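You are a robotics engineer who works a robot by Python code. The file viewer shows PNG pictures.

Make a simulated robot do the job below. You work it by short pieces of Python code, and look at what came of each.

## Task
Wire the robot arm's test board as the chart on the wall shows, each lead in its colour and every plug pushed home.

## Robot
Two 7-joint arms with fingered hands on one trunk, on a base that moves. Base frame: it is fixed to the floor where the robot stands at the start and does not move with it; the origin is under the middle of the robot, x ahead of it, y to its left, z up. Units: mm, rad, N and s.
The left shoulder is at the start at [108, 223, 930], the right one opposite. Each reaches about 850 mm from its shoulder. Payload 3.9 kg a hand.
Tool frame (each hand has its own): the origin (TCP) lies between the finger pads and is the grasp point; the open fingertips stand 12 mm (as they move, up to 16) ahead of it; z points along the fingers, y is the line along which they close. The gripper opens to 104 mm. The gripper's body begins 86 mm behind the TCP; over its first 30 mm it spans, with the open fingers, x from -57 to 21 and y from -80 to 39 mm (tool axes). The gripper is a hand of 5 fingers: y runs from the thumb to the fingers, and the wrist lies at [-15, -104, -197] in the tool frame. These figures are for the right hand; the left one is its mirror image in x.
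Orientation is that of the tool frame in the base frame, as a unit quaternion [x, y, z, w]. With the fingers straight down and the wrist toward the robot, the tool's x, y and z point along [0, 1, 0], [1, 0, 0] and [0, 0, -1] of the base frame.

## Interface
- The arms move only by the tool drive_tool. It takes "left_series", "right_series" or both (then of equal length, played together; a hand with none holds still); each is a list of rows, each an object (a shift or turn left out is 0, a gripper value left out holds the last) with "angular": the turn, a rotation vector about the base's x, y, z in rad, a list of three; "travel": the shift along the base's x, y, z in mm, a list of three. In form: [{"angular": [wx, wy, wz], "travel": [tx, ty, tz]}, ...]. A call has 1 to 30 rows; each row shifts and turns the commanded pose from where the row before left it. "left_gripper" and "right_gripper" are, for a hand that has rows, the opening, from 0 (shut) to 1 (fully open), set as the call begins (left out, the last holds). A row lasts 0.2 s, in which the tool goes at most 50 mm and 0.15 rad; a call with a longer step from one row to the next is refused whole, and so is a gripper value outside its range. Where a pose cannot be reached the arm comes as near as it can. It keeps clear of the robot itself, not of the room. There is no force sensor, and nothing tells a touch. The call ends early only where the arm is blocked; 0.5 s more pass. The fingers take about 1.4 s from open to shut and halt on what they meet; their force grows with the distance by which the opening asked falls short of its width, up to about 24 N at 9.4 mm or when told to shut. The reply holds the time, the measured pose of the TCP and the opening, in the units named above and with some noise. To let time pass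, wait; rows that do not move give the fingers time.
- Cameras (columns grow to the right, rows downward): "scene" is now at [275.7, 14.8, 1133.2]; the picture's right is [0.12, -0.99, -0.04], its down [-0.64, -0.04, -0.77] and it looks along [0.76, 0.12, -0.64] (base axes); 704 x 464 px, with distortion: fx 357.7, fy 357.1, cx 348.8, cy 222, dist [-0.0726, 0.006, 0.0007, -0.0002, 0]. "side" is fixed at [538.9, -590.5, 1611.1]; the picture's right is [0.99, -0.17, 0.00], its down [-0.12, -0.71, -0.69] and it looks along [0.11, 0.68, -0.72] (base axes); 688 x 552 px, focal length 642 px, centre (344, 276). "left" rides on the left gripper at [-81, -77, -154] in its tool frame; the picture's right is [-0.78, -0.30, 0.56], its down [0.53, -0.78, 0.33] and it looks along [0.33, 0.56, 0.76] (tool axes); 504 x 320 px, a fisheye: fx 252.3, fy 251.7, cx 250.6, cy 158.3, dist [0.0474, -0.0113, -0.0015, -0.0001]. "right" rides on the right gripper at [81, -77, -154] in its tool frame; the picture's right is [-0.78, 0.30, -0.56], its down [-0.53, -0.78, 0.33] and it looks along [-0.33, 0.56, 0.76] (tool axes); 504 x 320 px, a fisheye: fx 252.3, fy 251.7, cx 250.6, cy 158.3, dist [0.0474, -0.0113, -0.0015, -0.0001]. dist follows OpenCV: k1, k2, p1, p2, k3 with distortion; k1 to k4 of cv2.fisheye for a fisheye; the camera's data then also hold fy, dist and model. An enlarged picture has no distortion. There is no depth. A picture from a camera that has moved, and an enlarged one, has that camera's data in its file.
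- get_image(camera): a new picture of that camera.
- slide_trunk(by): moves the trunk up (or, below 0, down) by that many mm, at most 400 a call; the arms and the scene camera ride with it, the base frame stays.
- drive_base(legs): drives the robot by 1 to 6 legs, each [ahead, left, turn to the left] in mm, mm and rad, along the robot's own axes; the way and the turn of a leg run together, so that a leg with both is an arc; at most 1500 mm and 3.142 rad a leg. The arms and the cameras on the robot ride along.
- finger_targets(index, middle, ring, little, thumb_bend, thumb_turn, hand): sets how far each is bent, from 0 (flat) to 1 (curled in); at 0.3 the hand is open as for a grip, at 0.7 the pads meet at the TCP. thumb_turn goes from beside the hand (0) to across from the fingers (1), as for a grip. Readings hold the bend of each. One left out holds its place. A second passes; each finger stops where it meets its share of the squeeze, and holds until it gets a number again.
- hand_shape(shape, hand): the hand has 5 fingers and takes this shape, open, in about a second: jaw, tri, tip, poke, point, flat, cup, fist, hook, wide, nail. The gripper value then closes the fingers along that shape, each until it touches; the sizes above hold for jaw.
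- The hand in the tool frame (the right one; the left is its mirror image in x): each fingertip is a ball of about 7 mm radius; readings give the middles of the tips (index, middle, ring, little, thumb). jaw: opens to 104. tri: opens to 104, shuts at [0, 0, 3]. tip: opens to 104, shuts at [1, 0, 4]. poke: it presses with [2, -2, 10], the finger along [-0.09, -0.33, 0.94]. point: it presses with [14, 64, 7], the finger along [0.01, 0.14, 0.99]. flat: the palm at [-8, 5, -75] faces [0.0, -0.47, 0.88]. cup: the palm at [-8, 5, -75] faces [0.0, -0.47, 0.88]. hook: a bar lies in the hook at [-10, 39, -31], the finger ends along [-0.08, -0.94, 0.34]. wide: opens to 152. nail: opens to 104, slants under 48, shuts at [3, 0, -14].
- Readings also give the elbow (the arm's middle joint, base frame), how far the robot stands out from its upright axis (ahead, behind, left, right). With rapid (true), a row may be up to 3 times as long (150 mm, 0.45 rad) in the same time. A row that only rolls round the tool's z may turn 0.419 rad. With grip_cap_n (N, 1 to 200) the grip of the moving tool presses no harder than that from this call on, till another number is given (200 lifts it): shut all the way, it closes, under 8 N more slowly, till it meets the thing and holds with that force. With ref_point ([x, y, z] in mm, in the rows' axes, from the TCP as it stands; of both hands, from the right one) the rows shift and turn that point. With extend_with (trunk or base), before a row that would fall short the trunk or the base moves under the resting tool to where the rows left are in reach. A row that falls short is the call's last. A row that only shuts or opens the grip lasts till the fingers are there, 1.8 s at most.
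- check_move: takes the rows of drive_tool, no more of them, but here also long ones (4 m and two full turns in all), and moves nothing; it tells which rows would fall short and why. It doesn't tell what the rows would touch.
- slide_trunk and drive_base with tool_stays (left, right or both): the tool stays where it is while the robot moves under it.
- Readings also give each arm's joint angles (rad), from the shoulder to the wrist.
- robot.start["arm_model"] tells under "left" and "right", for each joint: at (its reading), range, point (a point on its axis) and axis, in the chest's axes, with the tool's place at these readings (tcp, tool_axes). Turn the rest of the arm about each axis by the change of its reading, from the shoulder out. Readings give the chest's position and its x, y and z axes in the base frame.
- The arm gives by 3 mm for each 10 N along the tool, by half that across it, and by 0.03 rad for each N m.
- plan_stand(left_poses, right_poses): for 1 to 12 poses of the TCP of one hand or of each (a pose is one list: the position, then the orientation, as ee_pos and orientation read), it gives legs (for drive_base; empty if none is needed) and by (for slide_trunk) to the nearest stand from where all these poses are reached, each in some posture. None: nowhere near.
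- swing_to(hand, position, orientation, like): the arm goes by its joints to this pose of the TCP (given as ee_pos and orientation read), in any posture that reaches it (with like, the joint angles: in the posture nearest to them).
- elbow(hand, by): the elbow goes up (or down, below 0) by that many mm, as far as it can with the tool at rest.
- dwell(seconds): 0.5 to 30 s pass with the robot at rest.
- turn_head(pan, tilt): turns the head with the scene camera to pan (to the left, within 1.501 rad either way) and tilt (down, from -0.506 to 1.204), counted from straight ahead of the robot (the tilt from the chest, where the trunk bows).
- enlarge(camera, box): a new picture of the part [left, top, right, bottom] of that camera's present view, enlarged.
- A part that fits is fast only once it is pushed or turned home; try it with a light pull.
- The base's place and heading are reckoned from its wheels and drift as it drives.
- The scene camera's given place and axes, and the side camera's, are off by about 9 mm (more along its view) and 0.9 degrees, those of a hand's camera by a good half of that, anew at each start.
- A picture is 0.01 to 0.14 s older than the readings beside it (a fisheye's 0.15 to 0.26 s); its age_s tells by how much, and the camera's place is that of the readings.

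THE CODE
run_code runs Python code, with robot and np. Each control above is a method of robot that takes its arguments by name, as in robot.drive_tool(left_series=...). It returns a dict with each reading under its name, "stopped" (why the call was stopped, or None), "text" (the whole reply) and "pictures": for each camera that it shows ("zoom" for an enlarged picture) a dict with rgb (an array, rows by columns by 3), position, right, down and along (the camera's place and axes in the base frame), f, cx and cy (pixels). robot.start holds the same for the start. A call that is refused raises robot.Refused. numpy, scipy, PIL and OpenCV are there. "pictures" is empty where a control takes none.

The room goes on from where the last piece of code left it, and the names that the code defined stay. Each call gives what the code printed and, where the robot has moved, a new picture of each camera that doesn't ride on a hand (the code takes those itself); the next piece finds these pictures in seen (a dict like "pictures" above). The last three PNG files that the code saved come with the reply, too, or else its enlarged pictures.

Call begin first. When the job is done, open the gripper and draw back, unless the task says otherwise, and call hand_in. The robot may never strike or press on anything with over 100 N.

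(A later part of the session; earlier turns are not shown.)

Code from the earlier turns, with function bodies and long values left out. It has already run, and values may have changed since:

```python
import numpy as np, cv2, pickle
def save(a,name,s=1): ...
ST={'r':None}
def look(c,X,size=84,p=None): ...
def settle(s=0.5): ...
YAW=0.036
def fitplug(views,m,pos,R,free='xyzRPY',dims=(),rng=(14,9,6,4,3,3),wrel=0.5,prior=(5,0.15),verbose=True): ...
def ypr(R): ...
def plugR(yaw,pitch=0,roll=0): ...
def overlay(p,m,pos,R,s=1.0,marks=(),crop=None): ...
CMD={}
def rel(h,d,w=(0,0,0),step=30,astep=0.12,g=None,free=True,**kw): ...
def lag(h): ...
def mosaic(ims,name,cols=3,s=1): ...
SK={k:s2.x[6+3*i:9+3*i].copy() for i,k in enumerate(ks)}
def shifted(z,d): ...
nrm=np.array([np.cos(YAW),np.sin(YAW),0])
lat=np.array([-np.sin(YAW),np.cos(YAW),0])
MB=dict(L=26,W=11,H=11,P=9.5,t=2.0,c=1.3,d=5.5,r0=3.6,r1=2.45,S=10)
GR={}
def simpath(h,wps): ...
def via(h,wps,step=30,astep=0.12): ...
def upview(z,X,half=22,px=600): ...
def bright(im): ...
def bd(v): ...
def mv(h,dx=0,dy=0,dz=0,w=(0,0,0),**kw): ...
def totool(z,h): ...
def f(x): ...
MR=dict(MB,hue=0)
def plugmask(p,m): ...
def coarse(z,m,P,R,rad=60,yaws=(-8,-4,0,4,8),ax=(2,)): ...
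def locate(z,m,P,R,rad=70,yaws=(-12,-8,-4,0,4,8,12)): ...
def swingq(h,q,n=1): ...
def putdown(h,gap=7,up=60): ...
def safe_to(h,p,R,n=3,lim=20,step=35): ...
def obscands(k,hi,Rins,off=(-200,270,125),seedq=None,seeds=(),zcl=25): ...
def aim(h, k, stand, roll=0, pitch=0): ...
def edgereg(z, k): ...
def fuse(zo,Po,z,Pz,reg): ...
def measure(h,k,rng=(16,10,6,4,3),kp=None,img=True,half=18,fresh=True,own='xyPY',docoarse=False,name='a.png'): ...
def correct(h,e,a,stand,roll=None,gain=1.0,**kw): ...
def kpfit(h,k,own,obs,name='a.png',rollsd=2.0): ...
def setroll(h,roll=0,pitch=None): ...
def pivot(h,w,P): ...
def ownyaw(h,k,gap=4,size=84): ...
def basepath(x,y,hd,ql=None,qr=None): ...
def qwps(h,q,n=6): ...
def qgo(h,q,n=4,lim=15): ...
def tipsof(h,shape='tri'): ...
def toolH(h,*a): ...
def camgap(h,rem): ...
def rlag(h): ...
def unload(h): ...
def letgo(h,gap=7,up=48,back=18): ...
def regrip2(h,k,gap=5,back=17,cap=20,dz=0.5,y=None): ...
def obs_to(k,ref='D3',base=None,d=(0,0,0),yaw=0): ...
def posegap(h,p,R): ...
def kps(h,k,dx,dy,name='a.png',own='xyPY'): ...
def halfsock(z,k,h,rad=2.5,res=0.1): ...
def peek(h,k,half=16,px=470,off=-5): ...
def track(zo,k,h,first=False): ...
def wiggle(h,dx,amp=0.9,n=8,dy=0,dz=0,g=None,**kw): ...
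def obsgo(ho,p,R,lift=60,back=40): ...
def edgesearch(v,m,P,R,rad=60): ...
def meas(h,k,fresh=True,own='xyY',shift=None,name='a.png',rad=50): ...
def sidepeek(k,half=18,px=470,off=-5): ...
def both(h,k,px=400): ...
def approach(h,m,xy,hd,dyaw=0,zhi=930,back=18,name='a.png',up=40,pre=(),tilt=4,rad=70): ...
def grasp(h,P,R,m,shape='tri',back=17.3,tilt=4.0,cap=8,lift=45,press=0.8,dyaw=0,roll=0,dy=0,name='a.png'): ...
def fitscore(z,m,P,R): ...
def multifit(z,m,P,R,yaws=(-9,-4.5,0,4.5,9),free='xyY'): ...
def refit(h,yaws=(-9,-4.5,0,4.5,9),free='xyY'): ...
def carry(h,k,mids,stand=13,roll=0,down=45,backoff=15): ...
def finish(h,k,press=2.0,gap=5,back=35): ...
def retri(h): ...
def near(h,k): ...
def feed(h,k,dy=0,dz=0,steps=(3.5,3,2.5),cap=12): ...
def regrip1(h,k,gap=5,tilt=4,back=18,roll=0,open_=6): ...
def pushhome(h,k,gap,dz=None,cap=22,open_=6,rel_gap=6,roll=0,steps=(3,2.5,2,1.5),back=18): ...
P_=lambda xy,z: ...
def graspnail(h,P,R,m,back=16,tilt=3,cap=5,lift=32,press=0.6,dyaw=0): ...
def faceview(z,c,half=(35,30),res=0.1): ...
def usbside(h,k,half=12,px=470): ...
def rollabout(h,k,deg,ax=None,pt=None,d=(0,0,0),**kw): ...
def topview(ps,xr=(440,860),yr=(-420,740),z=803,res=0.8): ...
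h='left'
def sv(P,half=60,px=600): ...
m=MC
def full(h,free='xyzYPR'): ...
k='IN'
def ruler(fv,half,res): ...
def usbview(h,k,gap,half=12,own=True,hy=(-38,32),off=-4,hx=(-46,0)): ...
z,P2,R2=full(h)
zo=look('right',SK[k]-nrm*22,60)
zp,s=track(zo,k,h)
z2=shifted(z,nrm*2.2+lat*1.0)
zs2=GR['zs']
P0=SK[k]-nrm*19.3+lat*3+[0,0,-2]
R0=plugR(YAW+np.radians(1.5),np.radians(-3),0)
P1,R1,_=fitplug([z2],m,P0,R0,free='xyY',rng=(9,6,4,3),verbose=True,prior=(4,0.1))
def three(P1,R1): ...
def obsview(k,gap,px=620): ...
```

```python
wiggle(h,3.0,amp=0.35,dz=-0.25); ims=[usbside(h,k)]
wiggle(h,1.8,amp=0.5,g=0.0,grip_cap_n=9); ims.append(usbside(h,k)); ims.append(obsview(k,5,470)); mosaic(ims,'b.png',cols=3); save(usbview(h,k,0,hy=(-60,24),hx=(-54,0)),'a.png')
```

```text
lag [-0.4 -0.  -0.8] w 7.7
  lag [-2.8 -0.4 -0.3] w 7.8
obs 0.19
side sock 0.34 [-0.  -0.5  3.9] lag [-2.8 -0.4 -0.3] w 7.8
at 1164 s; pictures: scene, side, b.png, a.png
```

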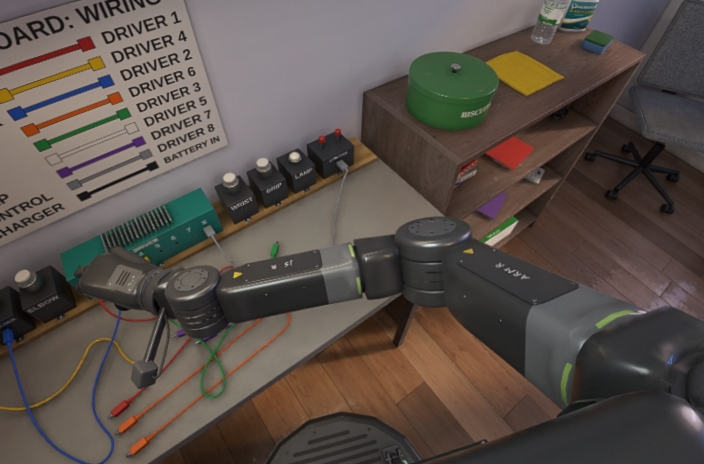

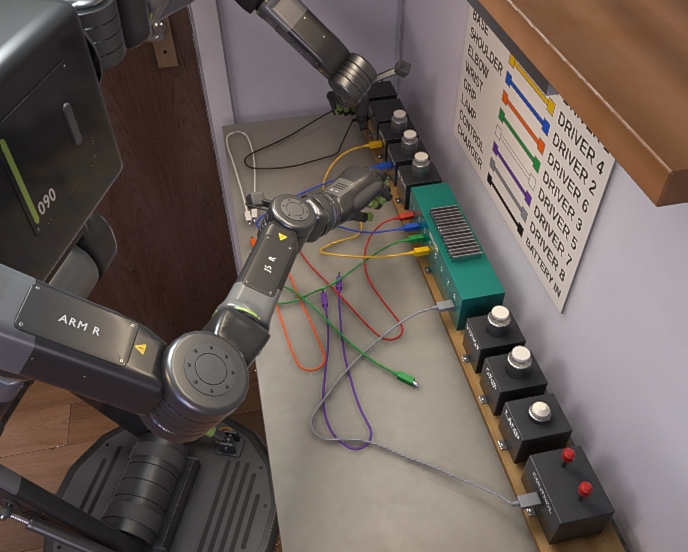

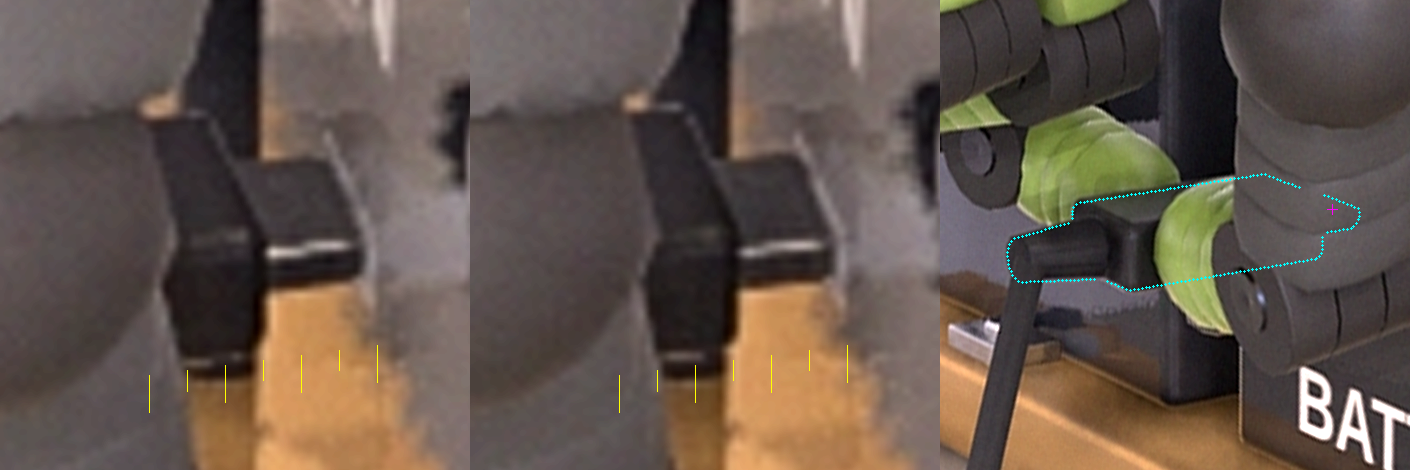

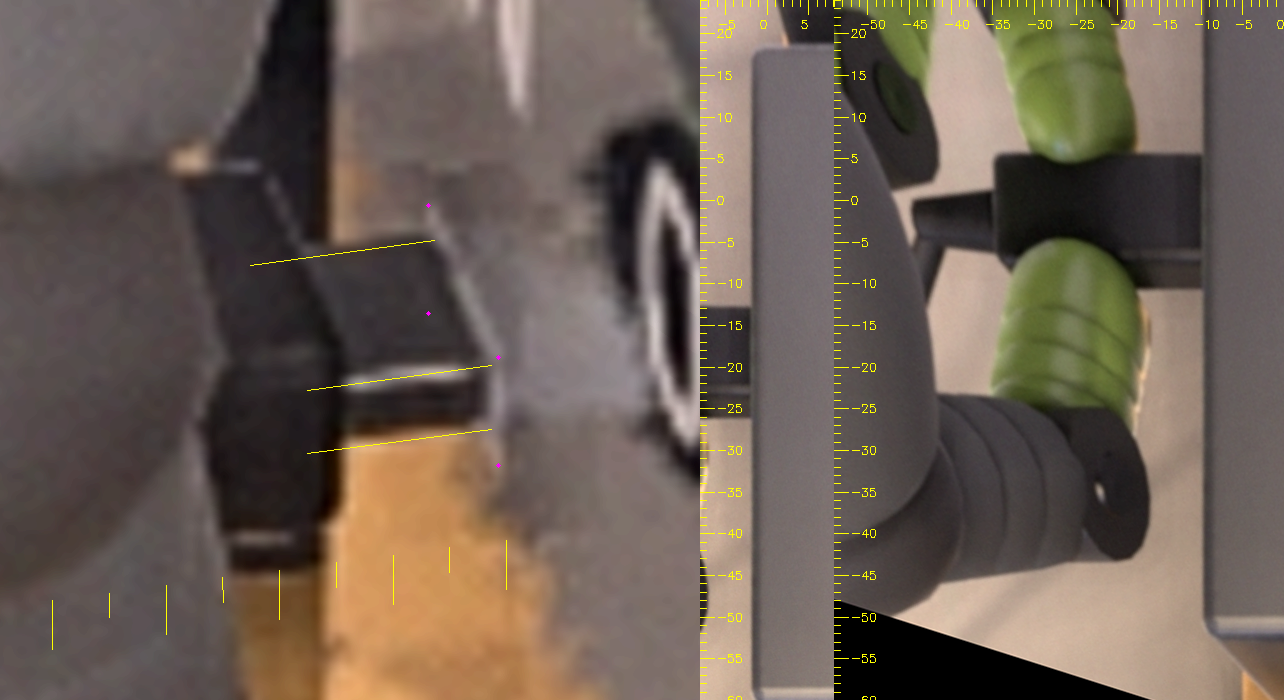

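```python
wiggle(h,1.2,amp=0.55,dz=-0.6,dy=-0.2,g=0.0,grip_cap_n=14); ims=[usbside(h,k)]
wiggle(h,1.3,amp=0.6,g=0.0,grip_cap_n=20); ims.append(usbside(h,k)); ims.append(obsview(k,4,470)); mosaic(ims,'b.png',cols=3); save(usbview(h,k,0,hy=(-60,24),hx=(-54,0)),'a.png')
```

```text
lag [-1.7 -0.3  1.1] w 6.6
  lag [-2.5  0.4 -0.1] w 6.4
obs 0.16
side sock 0.26 [ 0.  -1.   3.9] lag [-2.5  0.4 -0.1] w 6.4
at 1169 s; pictures: scene, side, b.png, a.png
```

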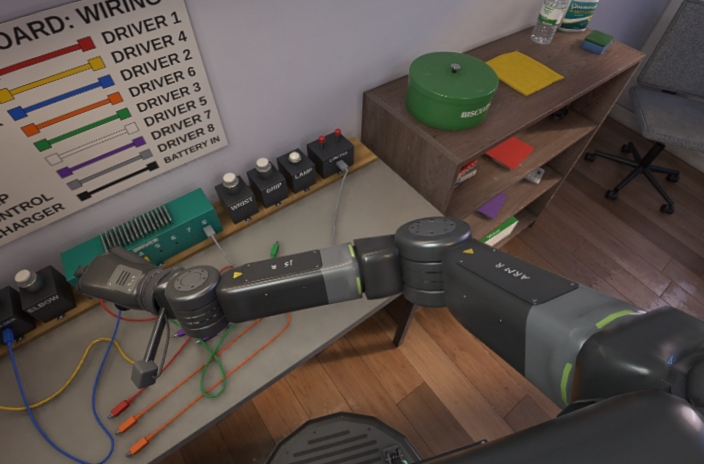

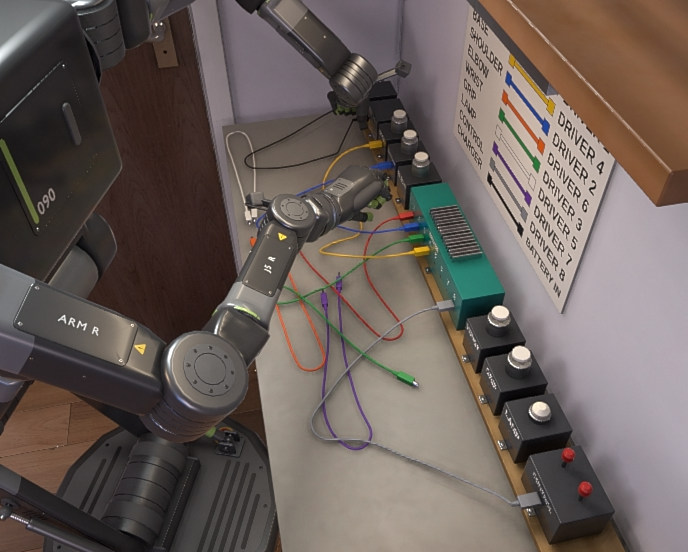

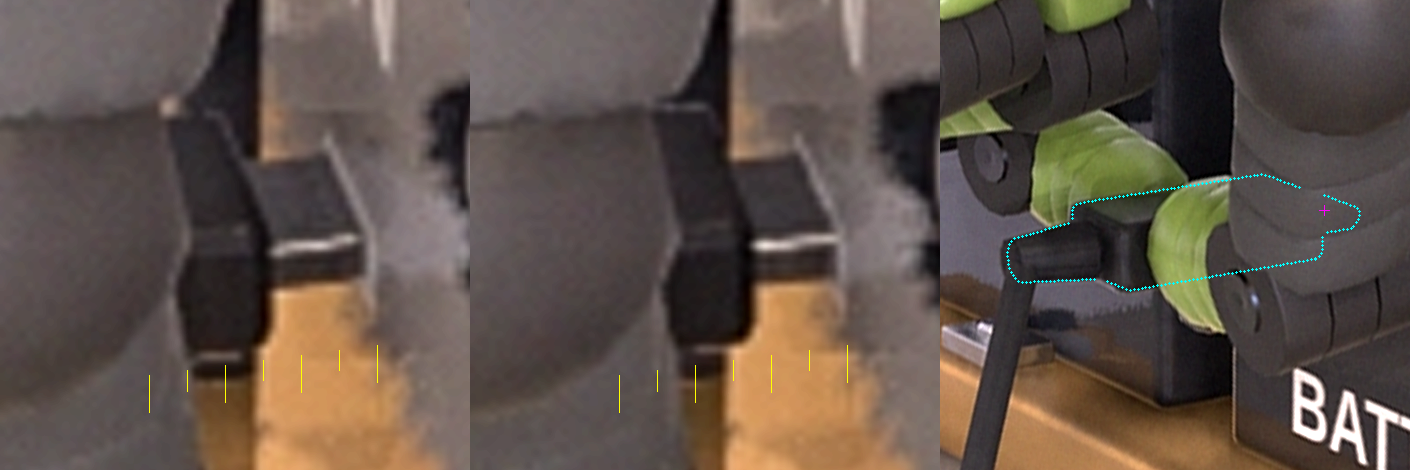

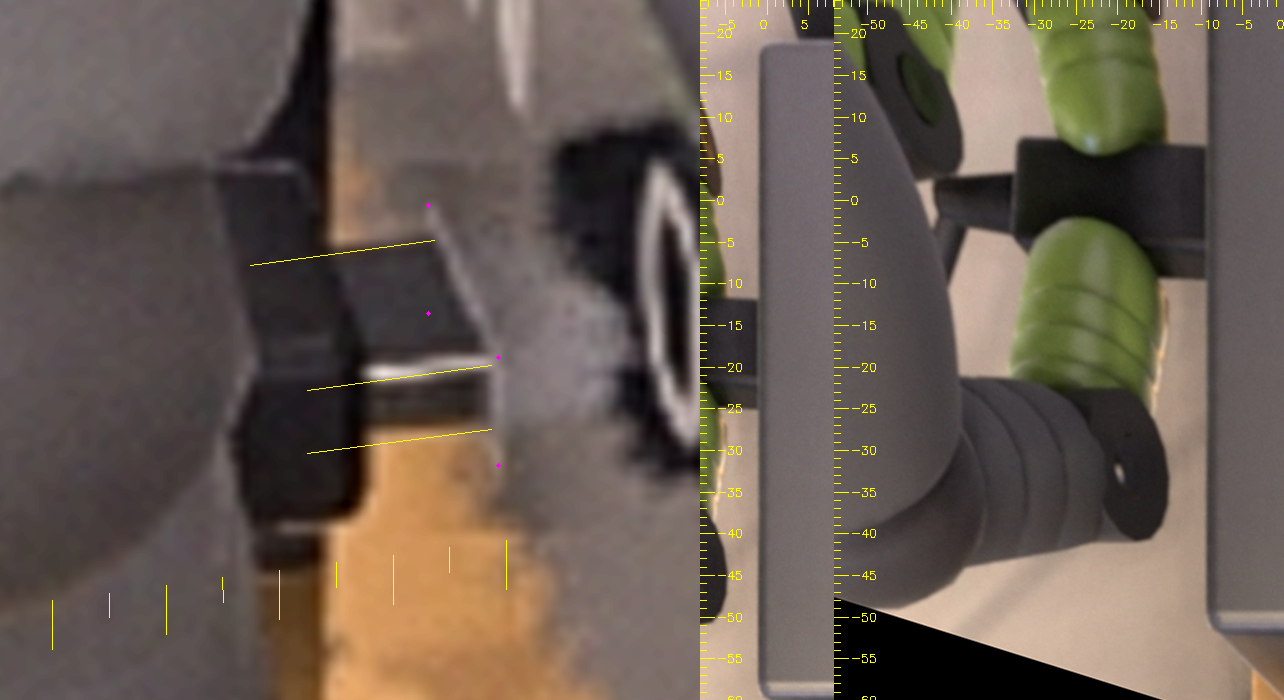

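```python
wiggle(h,1.3,amp=0.6,dz=-0.3,dy=-1.1,g=0.0,grip_cap_n=24); ims=[usbside(h,k)]
wiggle(h,1.4,amp=0.7); ims.append(usbside(h,k)); ims.append(obsview(k,4,470)); mosaic(ims,'b.png',cols=3); save(usbview(h,k,0,hy=(-60,24),hx=(-54,0)),'a.png')
```

```text
lag [-4.   0.8 -0.3] w 6.3
  lag [-4.7  1.  -0.8] w 6.3
obs 0.18
side sock 0.38 [ 0.  -0.5  3.8] lag [-4.7  1.  -0.8] w 6.3
at 1174 s; pictures: scene, side, b.png, a.png
```

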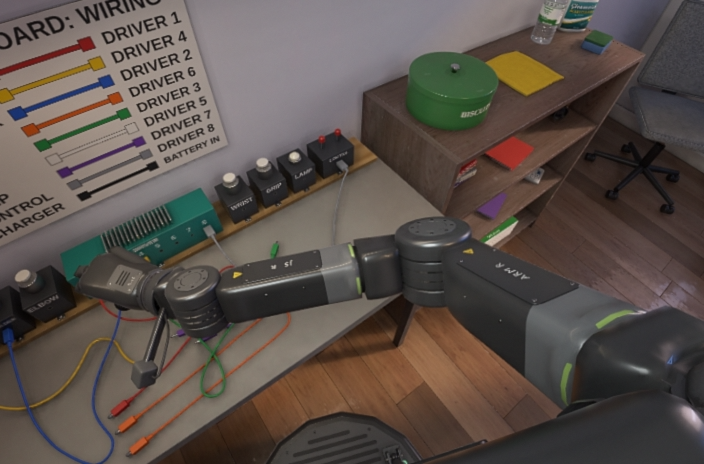

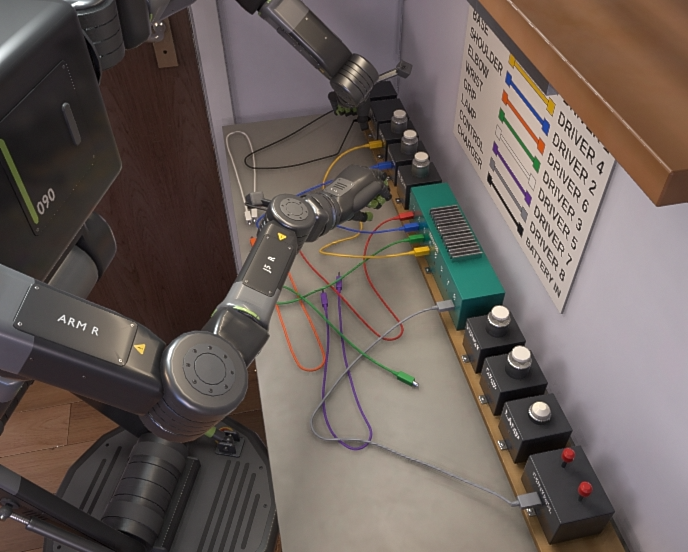

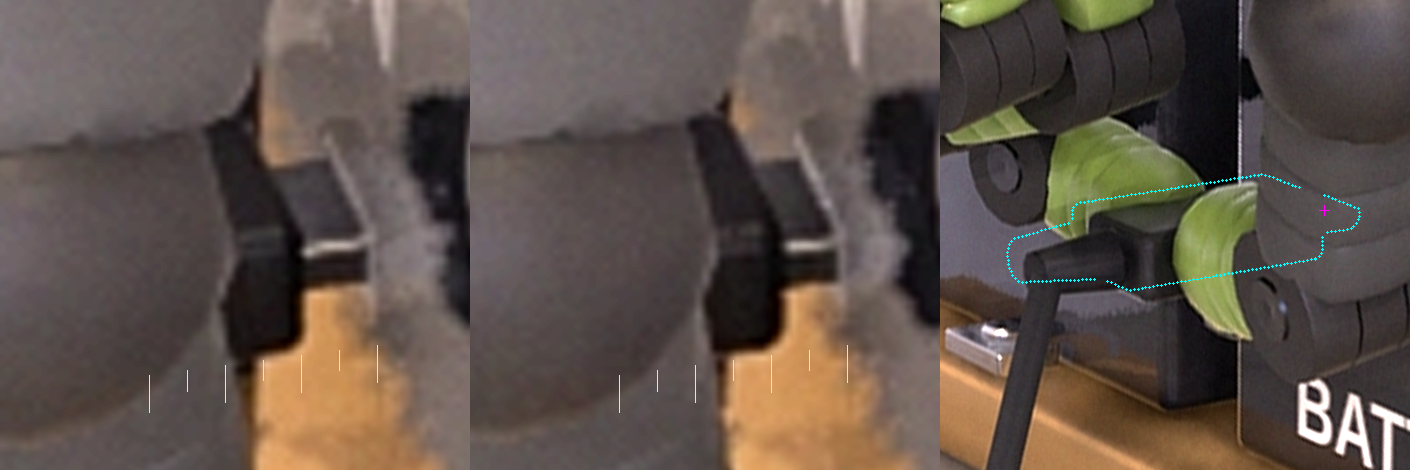

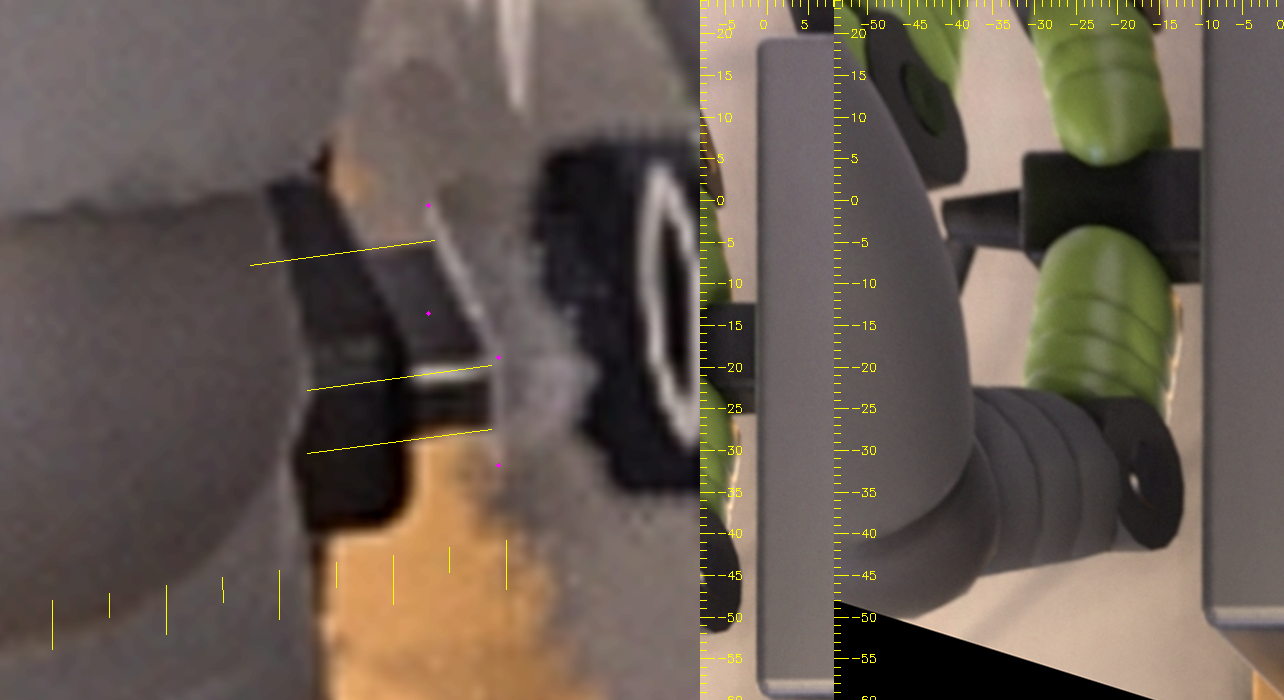

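```python
wiggle(h,1.4,amp=0.7,dz=0.5); ims=[usbside(h,k)]
wiggle(h,1.3,amp=0.7); ims.append(usbside(h,k)); ims.append(obsview(k,0,470)); mosaic(ims,'b.png',cols=3); save(usbview(h,k,0,hy=(-60,24),hx=(-54,0)),'a.png')
```

```text
lag [-3.6  0.9 -0.7] w 6.3
  lag [-3.   0.5 -0.9] w 6.2
obs 0.29
side sock 0.17 [0.  8.6 6. ] lag [-3.   0.5 -0.9] w 6.2
at 1179 s; pictures: scene, side, b.png, a.png
```

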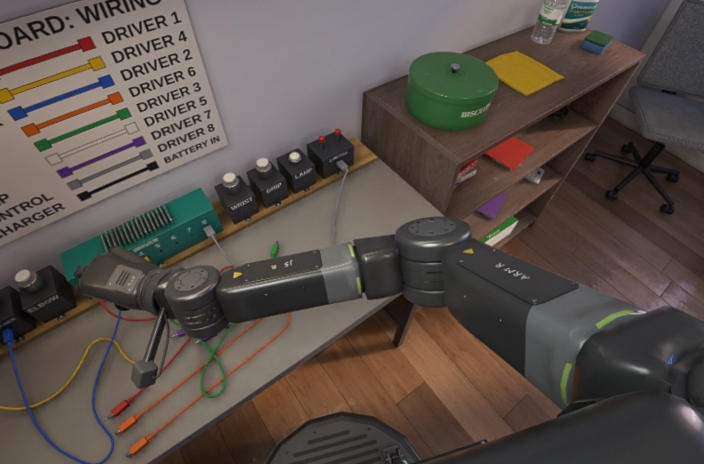

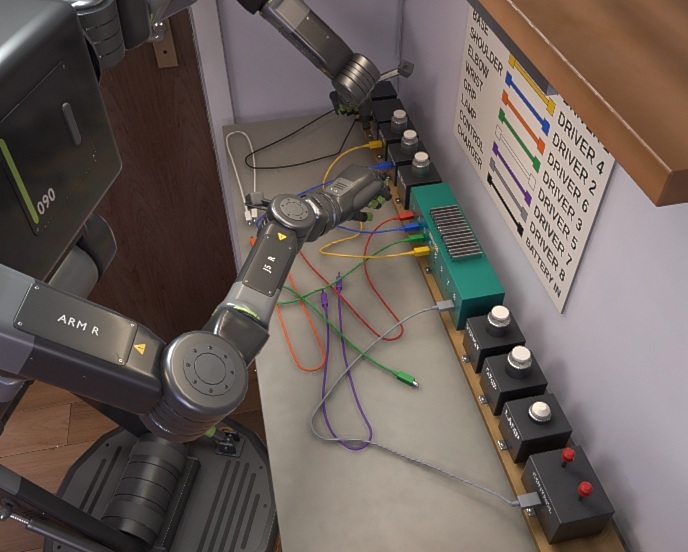

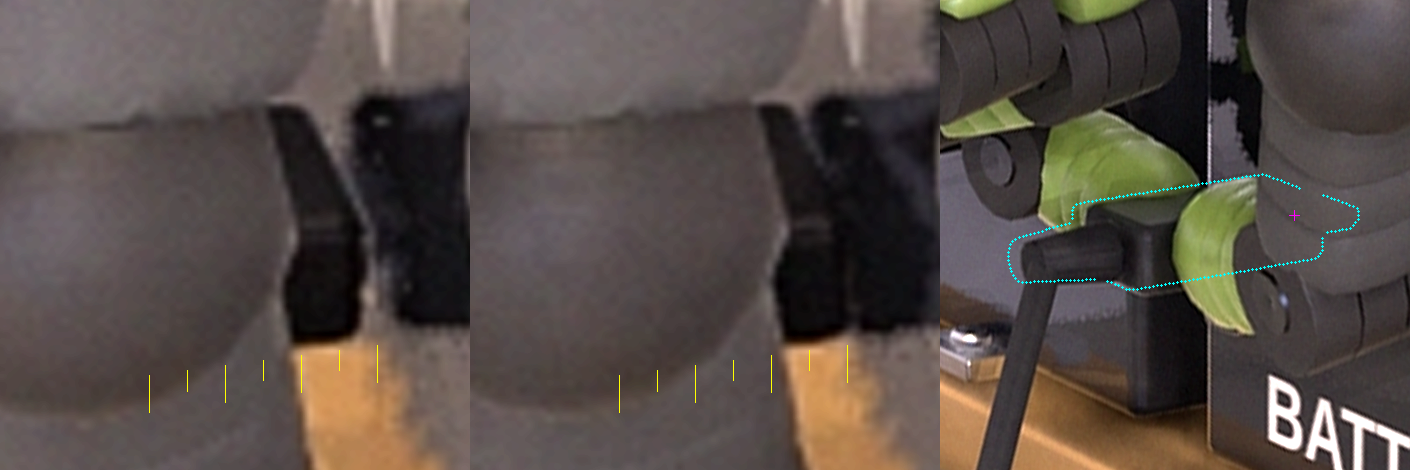

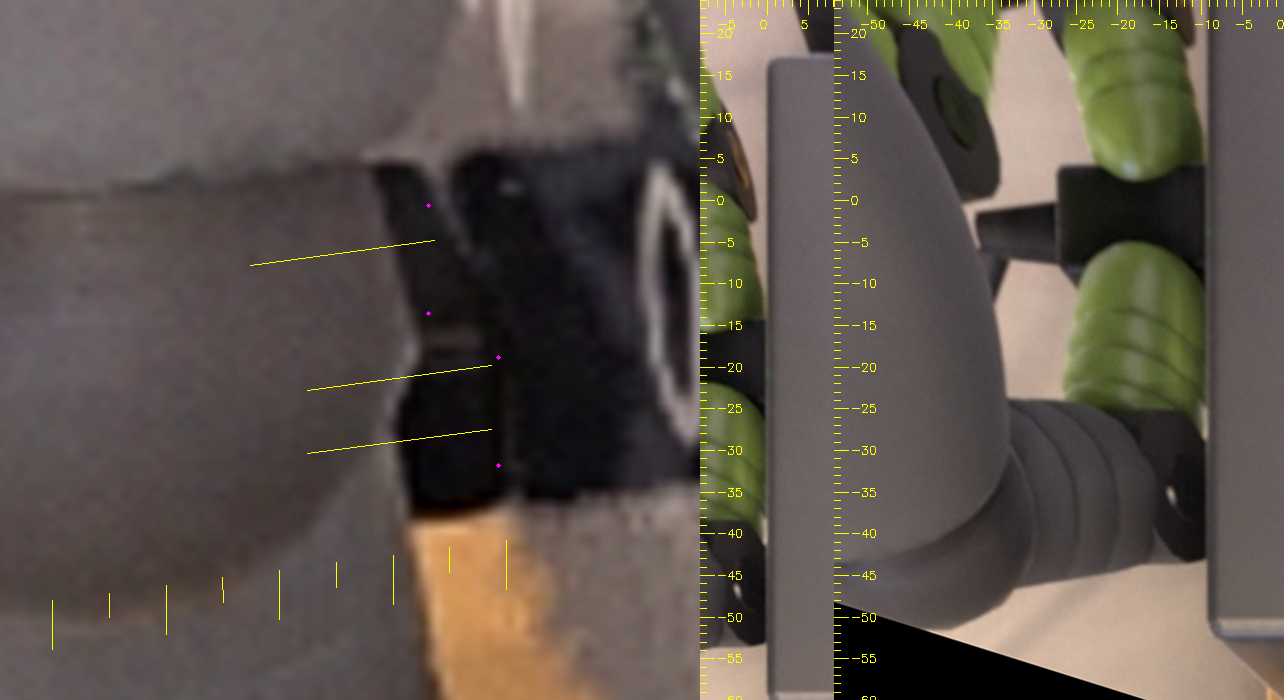

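```python
wiggle(h,1.6,amp=0.5); ims=[usbside(h,k)]
l=np.clip(bd(lag(h))[0],-6,-2); mv(h,l-3.0); ims.append(usbside(h,k)); mv(h,2.2)
letgo(h,gap=7,up=60,back=35); ims.append(usbside(h,k)); GR[h]['Rw']=plugR(YAW); ims.append(peek(h,k)); ims.append(sidepeek(k,half=24,off=-10)); ims.append(sidepeek('CH',half=24,off=-10))
mosaic(ims,'a.png',cols=3)
```

```text
lag [-4.1  0.7 -0.9] w 6.5
  lag [ 0.2  0.2 -0.3] w 6.1
  lag [ 0.7 -0.6  1.2] w 19.6
  lag [ 0.8 -0.6  1.2] w 19.6 s 0.47
at 1188 s; pictures: scene, side, a.png
```

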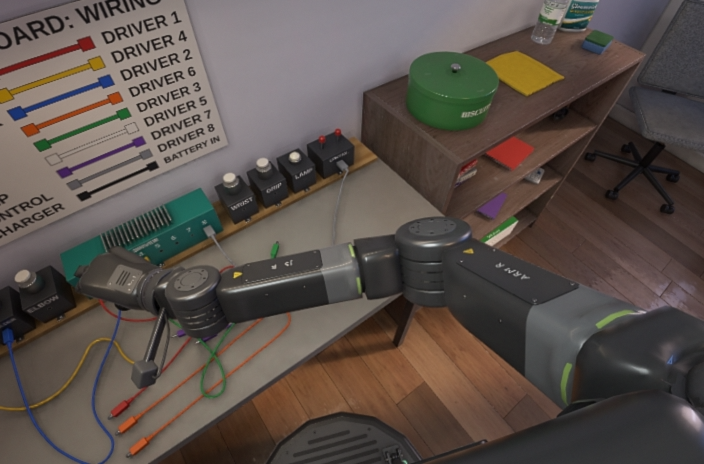

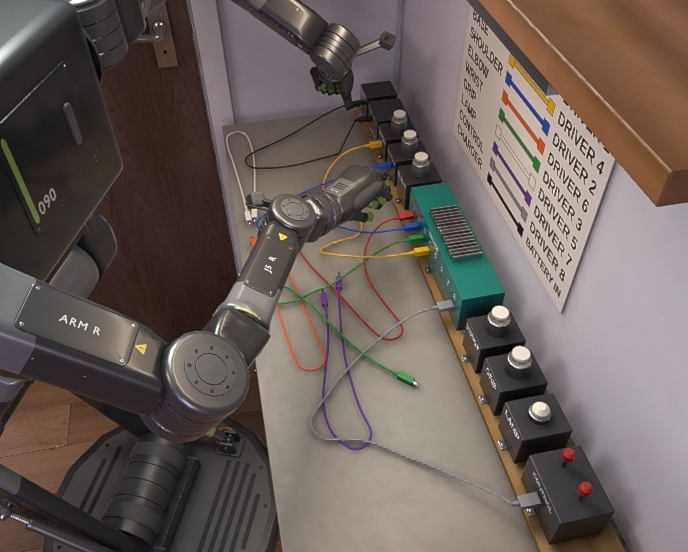

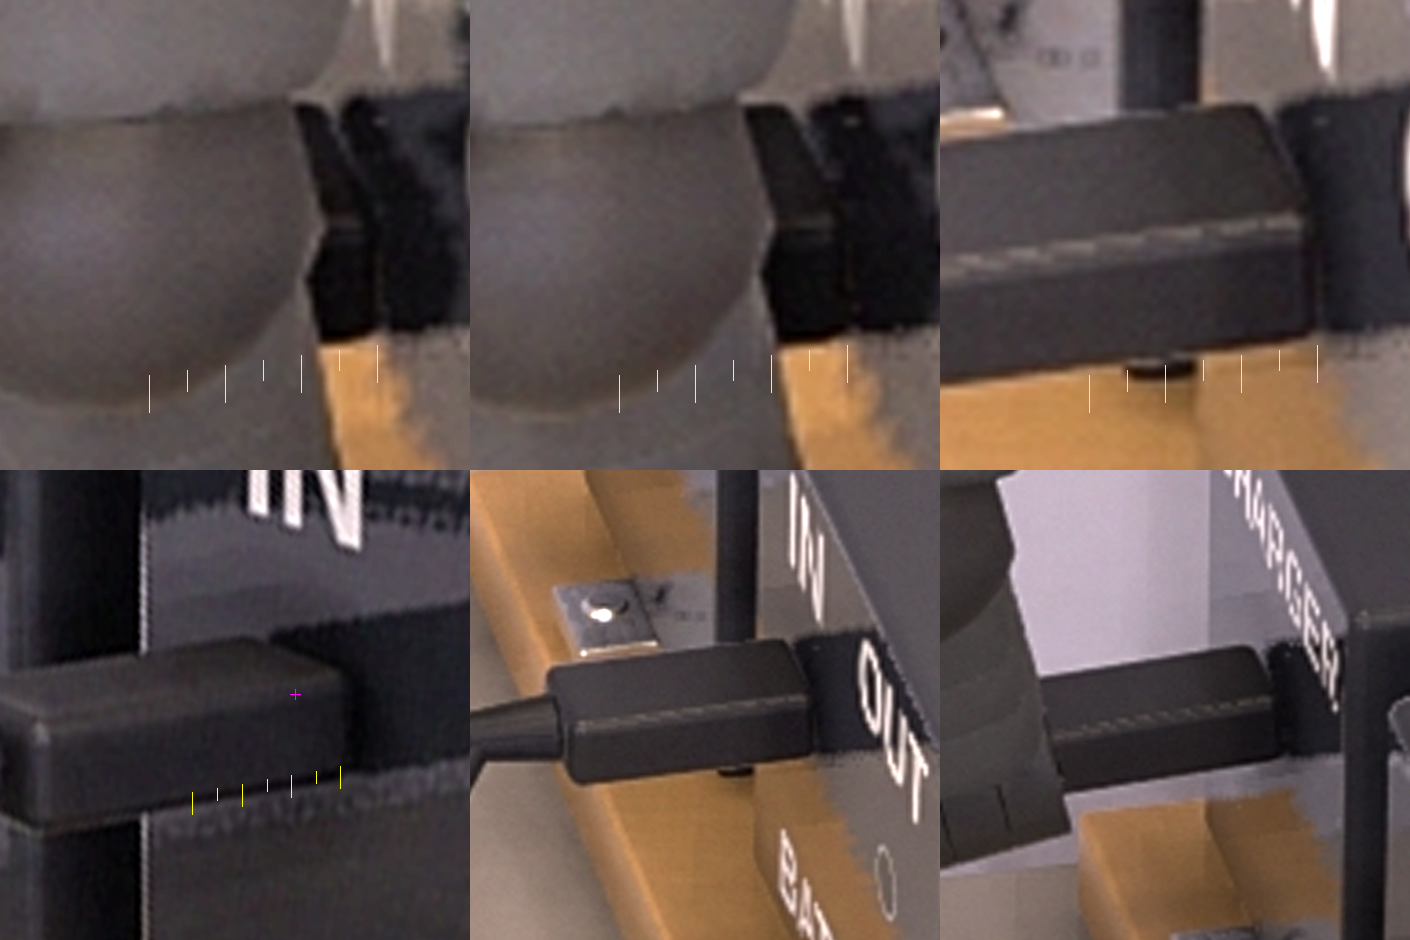

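```python
retri(h)
p0,R0=CMD['right']; wr=[(p0+[-30,-40,70],R0),(np.array([660,-70,1010.]),R0)]
assert simpath('right',wr); via('right',wr,step=40); RPARK=(CMD['right'][0].copy(),CMD['right'][1].copy())
print(MR,MB)
P1,R1=approach(h,MR,(572,311),98,pre=[(np.array([650,480,950.]),toolH(h,np.radians(50),np.radians(4)))])
print(P1,ypr(R1))
```

```text
[(201, (137, 'boxes'), np.float64(0.0)), (256, (200, 'boxes'), np.float64(0.1))] [ 1.29  0.83 -1.64  2.01  0.15 -0.22  1.03] ['every row is in reach']
{'L': 26, 'W': 11, 'H': 11, 'P': 9.5, 't': 2.0, 'c': 1.3, 'd': 5.5, 'r0': 3.6, 'r1': 2.45, 'S': 10, 'hue': 0} {'L': 26, 'W': 11, 'H': 11, 'P': 9.5, 't': 2.0, 'c': 1.3, 'd': 5.5, 'r0': 3.6, 'r1': 2.45, 'S': 10}
[(388, (71, 'left'), np.float64(0.0)), (267, (107, 'left'), np.float64(0.1)), (256, (103, 'table'), np.float64(0.0))] [ 1.44  1.11 -1.99  1.86 -1.19  1.36  1.12] ['every row is in reach']
fit n 104 inl 0.79 pos [572.94 308.29 804.5 ] ypr [101.83  -0.     0.  ] {}
[ 1.42  1.11 -1.98  1.87 -1.2   1.36  1.12] (np.float64(29.840567829206634), 'table')
[572.94 308.29 804.5 ] [101.83  -0.     0.  ]
at 1200 s; pictures: scene, side, a.png
```

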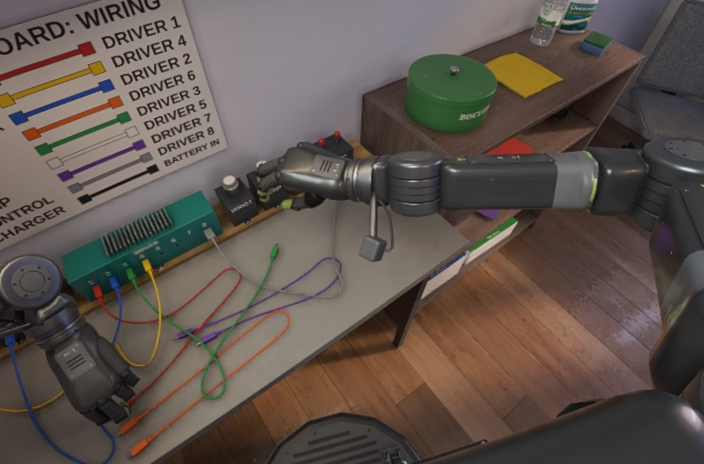

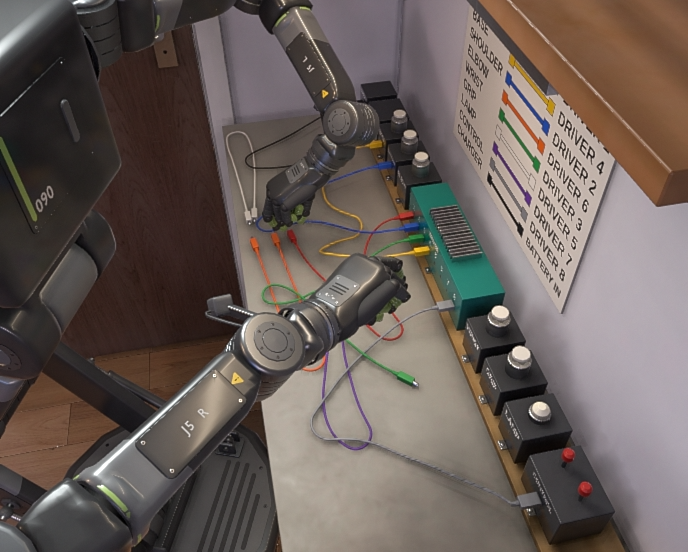

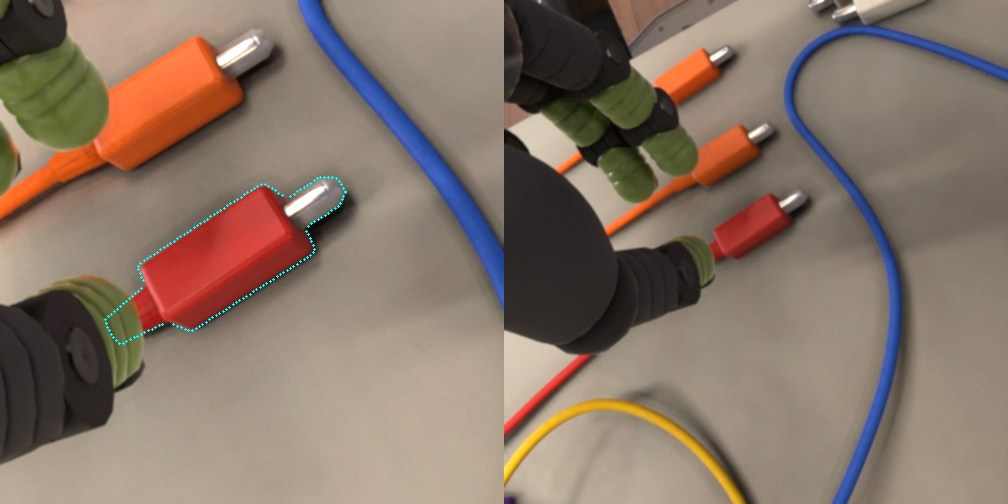

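```python
grasp(h,P1,R1,MR,back=17.5,tilt=4)
```

```text
descend [(810.0, -0.6), (808.5, 0.5), (807.0, 1.5), (805.5, 2.4), (804.0, 3.3)] contact 807.5999999999999
fit n 99 inl 0.88 pos [574.14 309.27 804.5 ] ypr [97.83 -0.    0.  ] {}
width 6.9
multifit 144 [574.41 309.45 849.18] [97.6  0.1  0. ]
[ 18.76  24.51 196.9 ]
at 1209 s; pictures: scene, side, a.png
```

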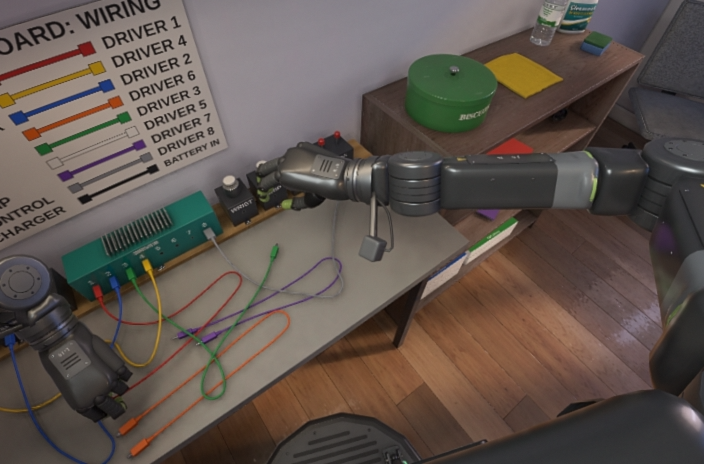

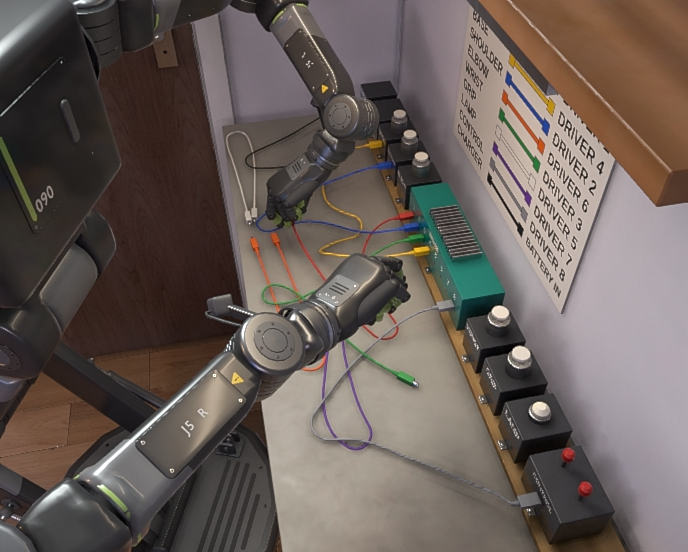

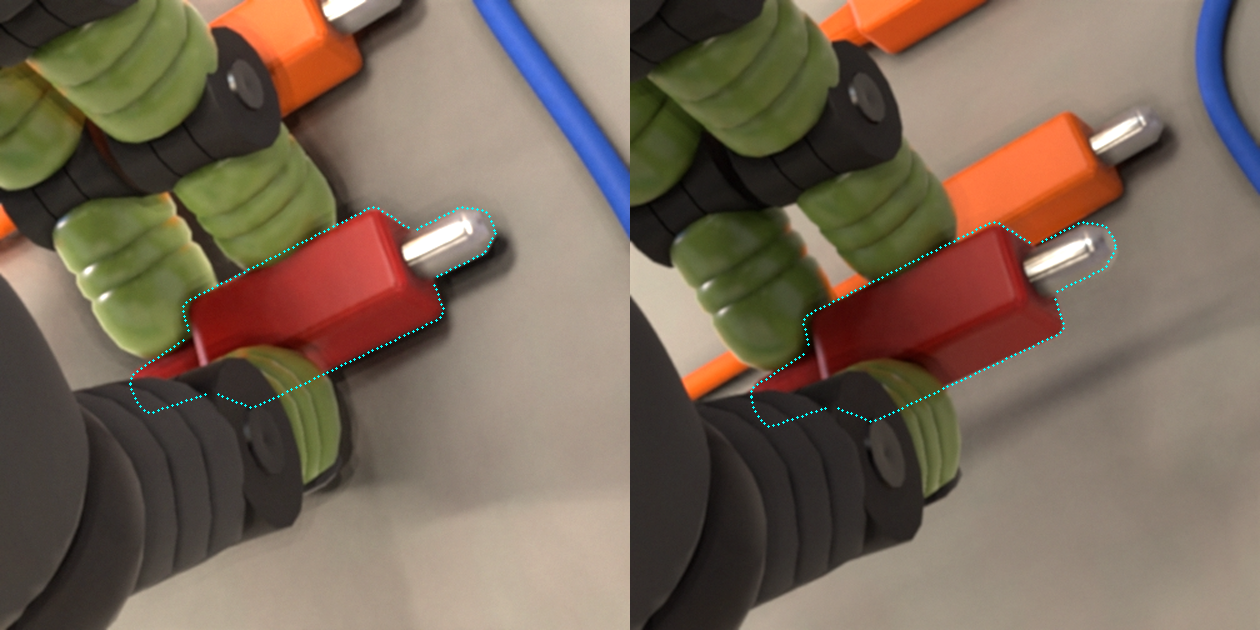

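```python
k='OUT'; Rm=toolH(h,np.radians(75),np.radians(4))
wps=[(np.array([610,360,880.]),toolH(h,np.radians(90),np.radians(4))),(np.array([660,470,885.]),Rm)]
assert simpath(h,wps); via(h,wps,step=20); settle()
zsc=look('scene',[660,200,803],230); save(cv2.resize(bright(zsc['rgb']),None,fx=1.4,fy=1.4),'a.png'); print(ST['r']['left_width'])
```

```text
[(276, (112, 'table'), np.float64(0.0)), (335, (88, 'back'), np.float64(0.0))] [ 1.51  1.31 -1.98  1.56 -1.43  1.73  0.35] ['every row is in reach']
7.5
at 1212 s; pictures: scene, side, a.png
```

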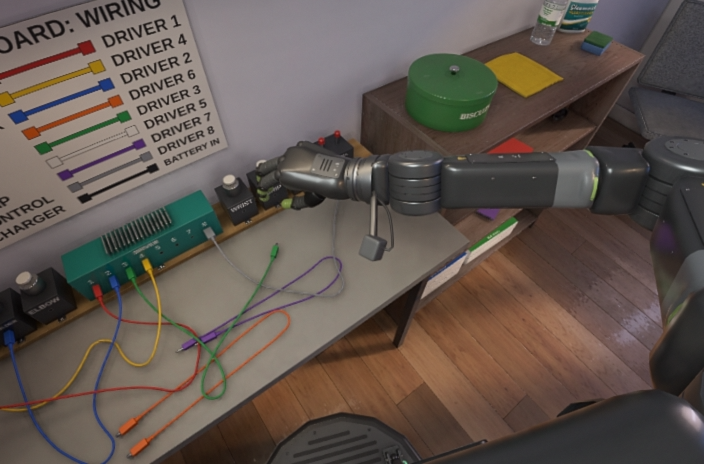

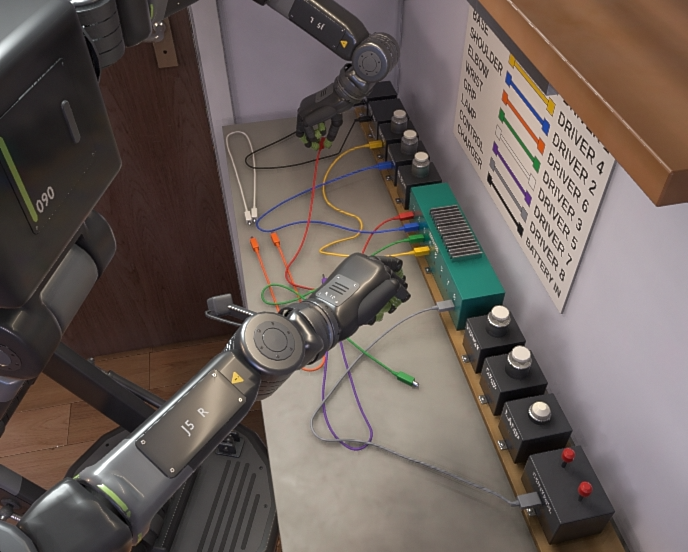

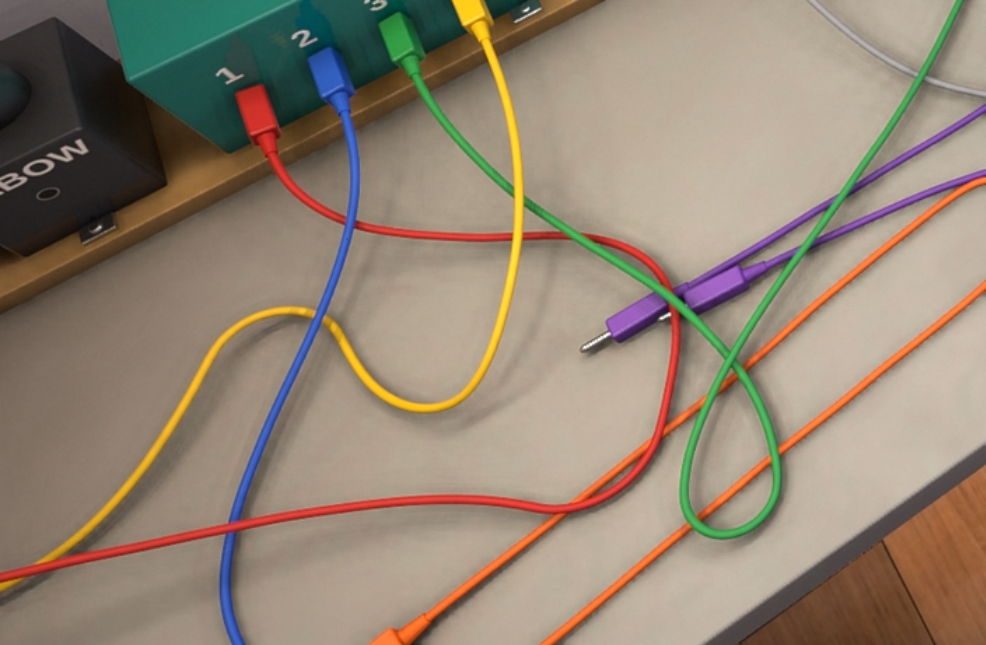

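```python
ims=[]
for d in ([10,-20,70],[20,-5,60]):
    rel(h,d,step=15); settle(); zsc=look('scene',[630,190,803],140); ims.append(cv2.resize(bright(zsc['rgb']),(700,700)))
mosaic(ims,'a.png'); print(ST['r']['left_width'],lag(h))
```

```text
6.9 [-0.47 -0.37  0.54]
at 1216 s; pictures: scene, side, a.png
```

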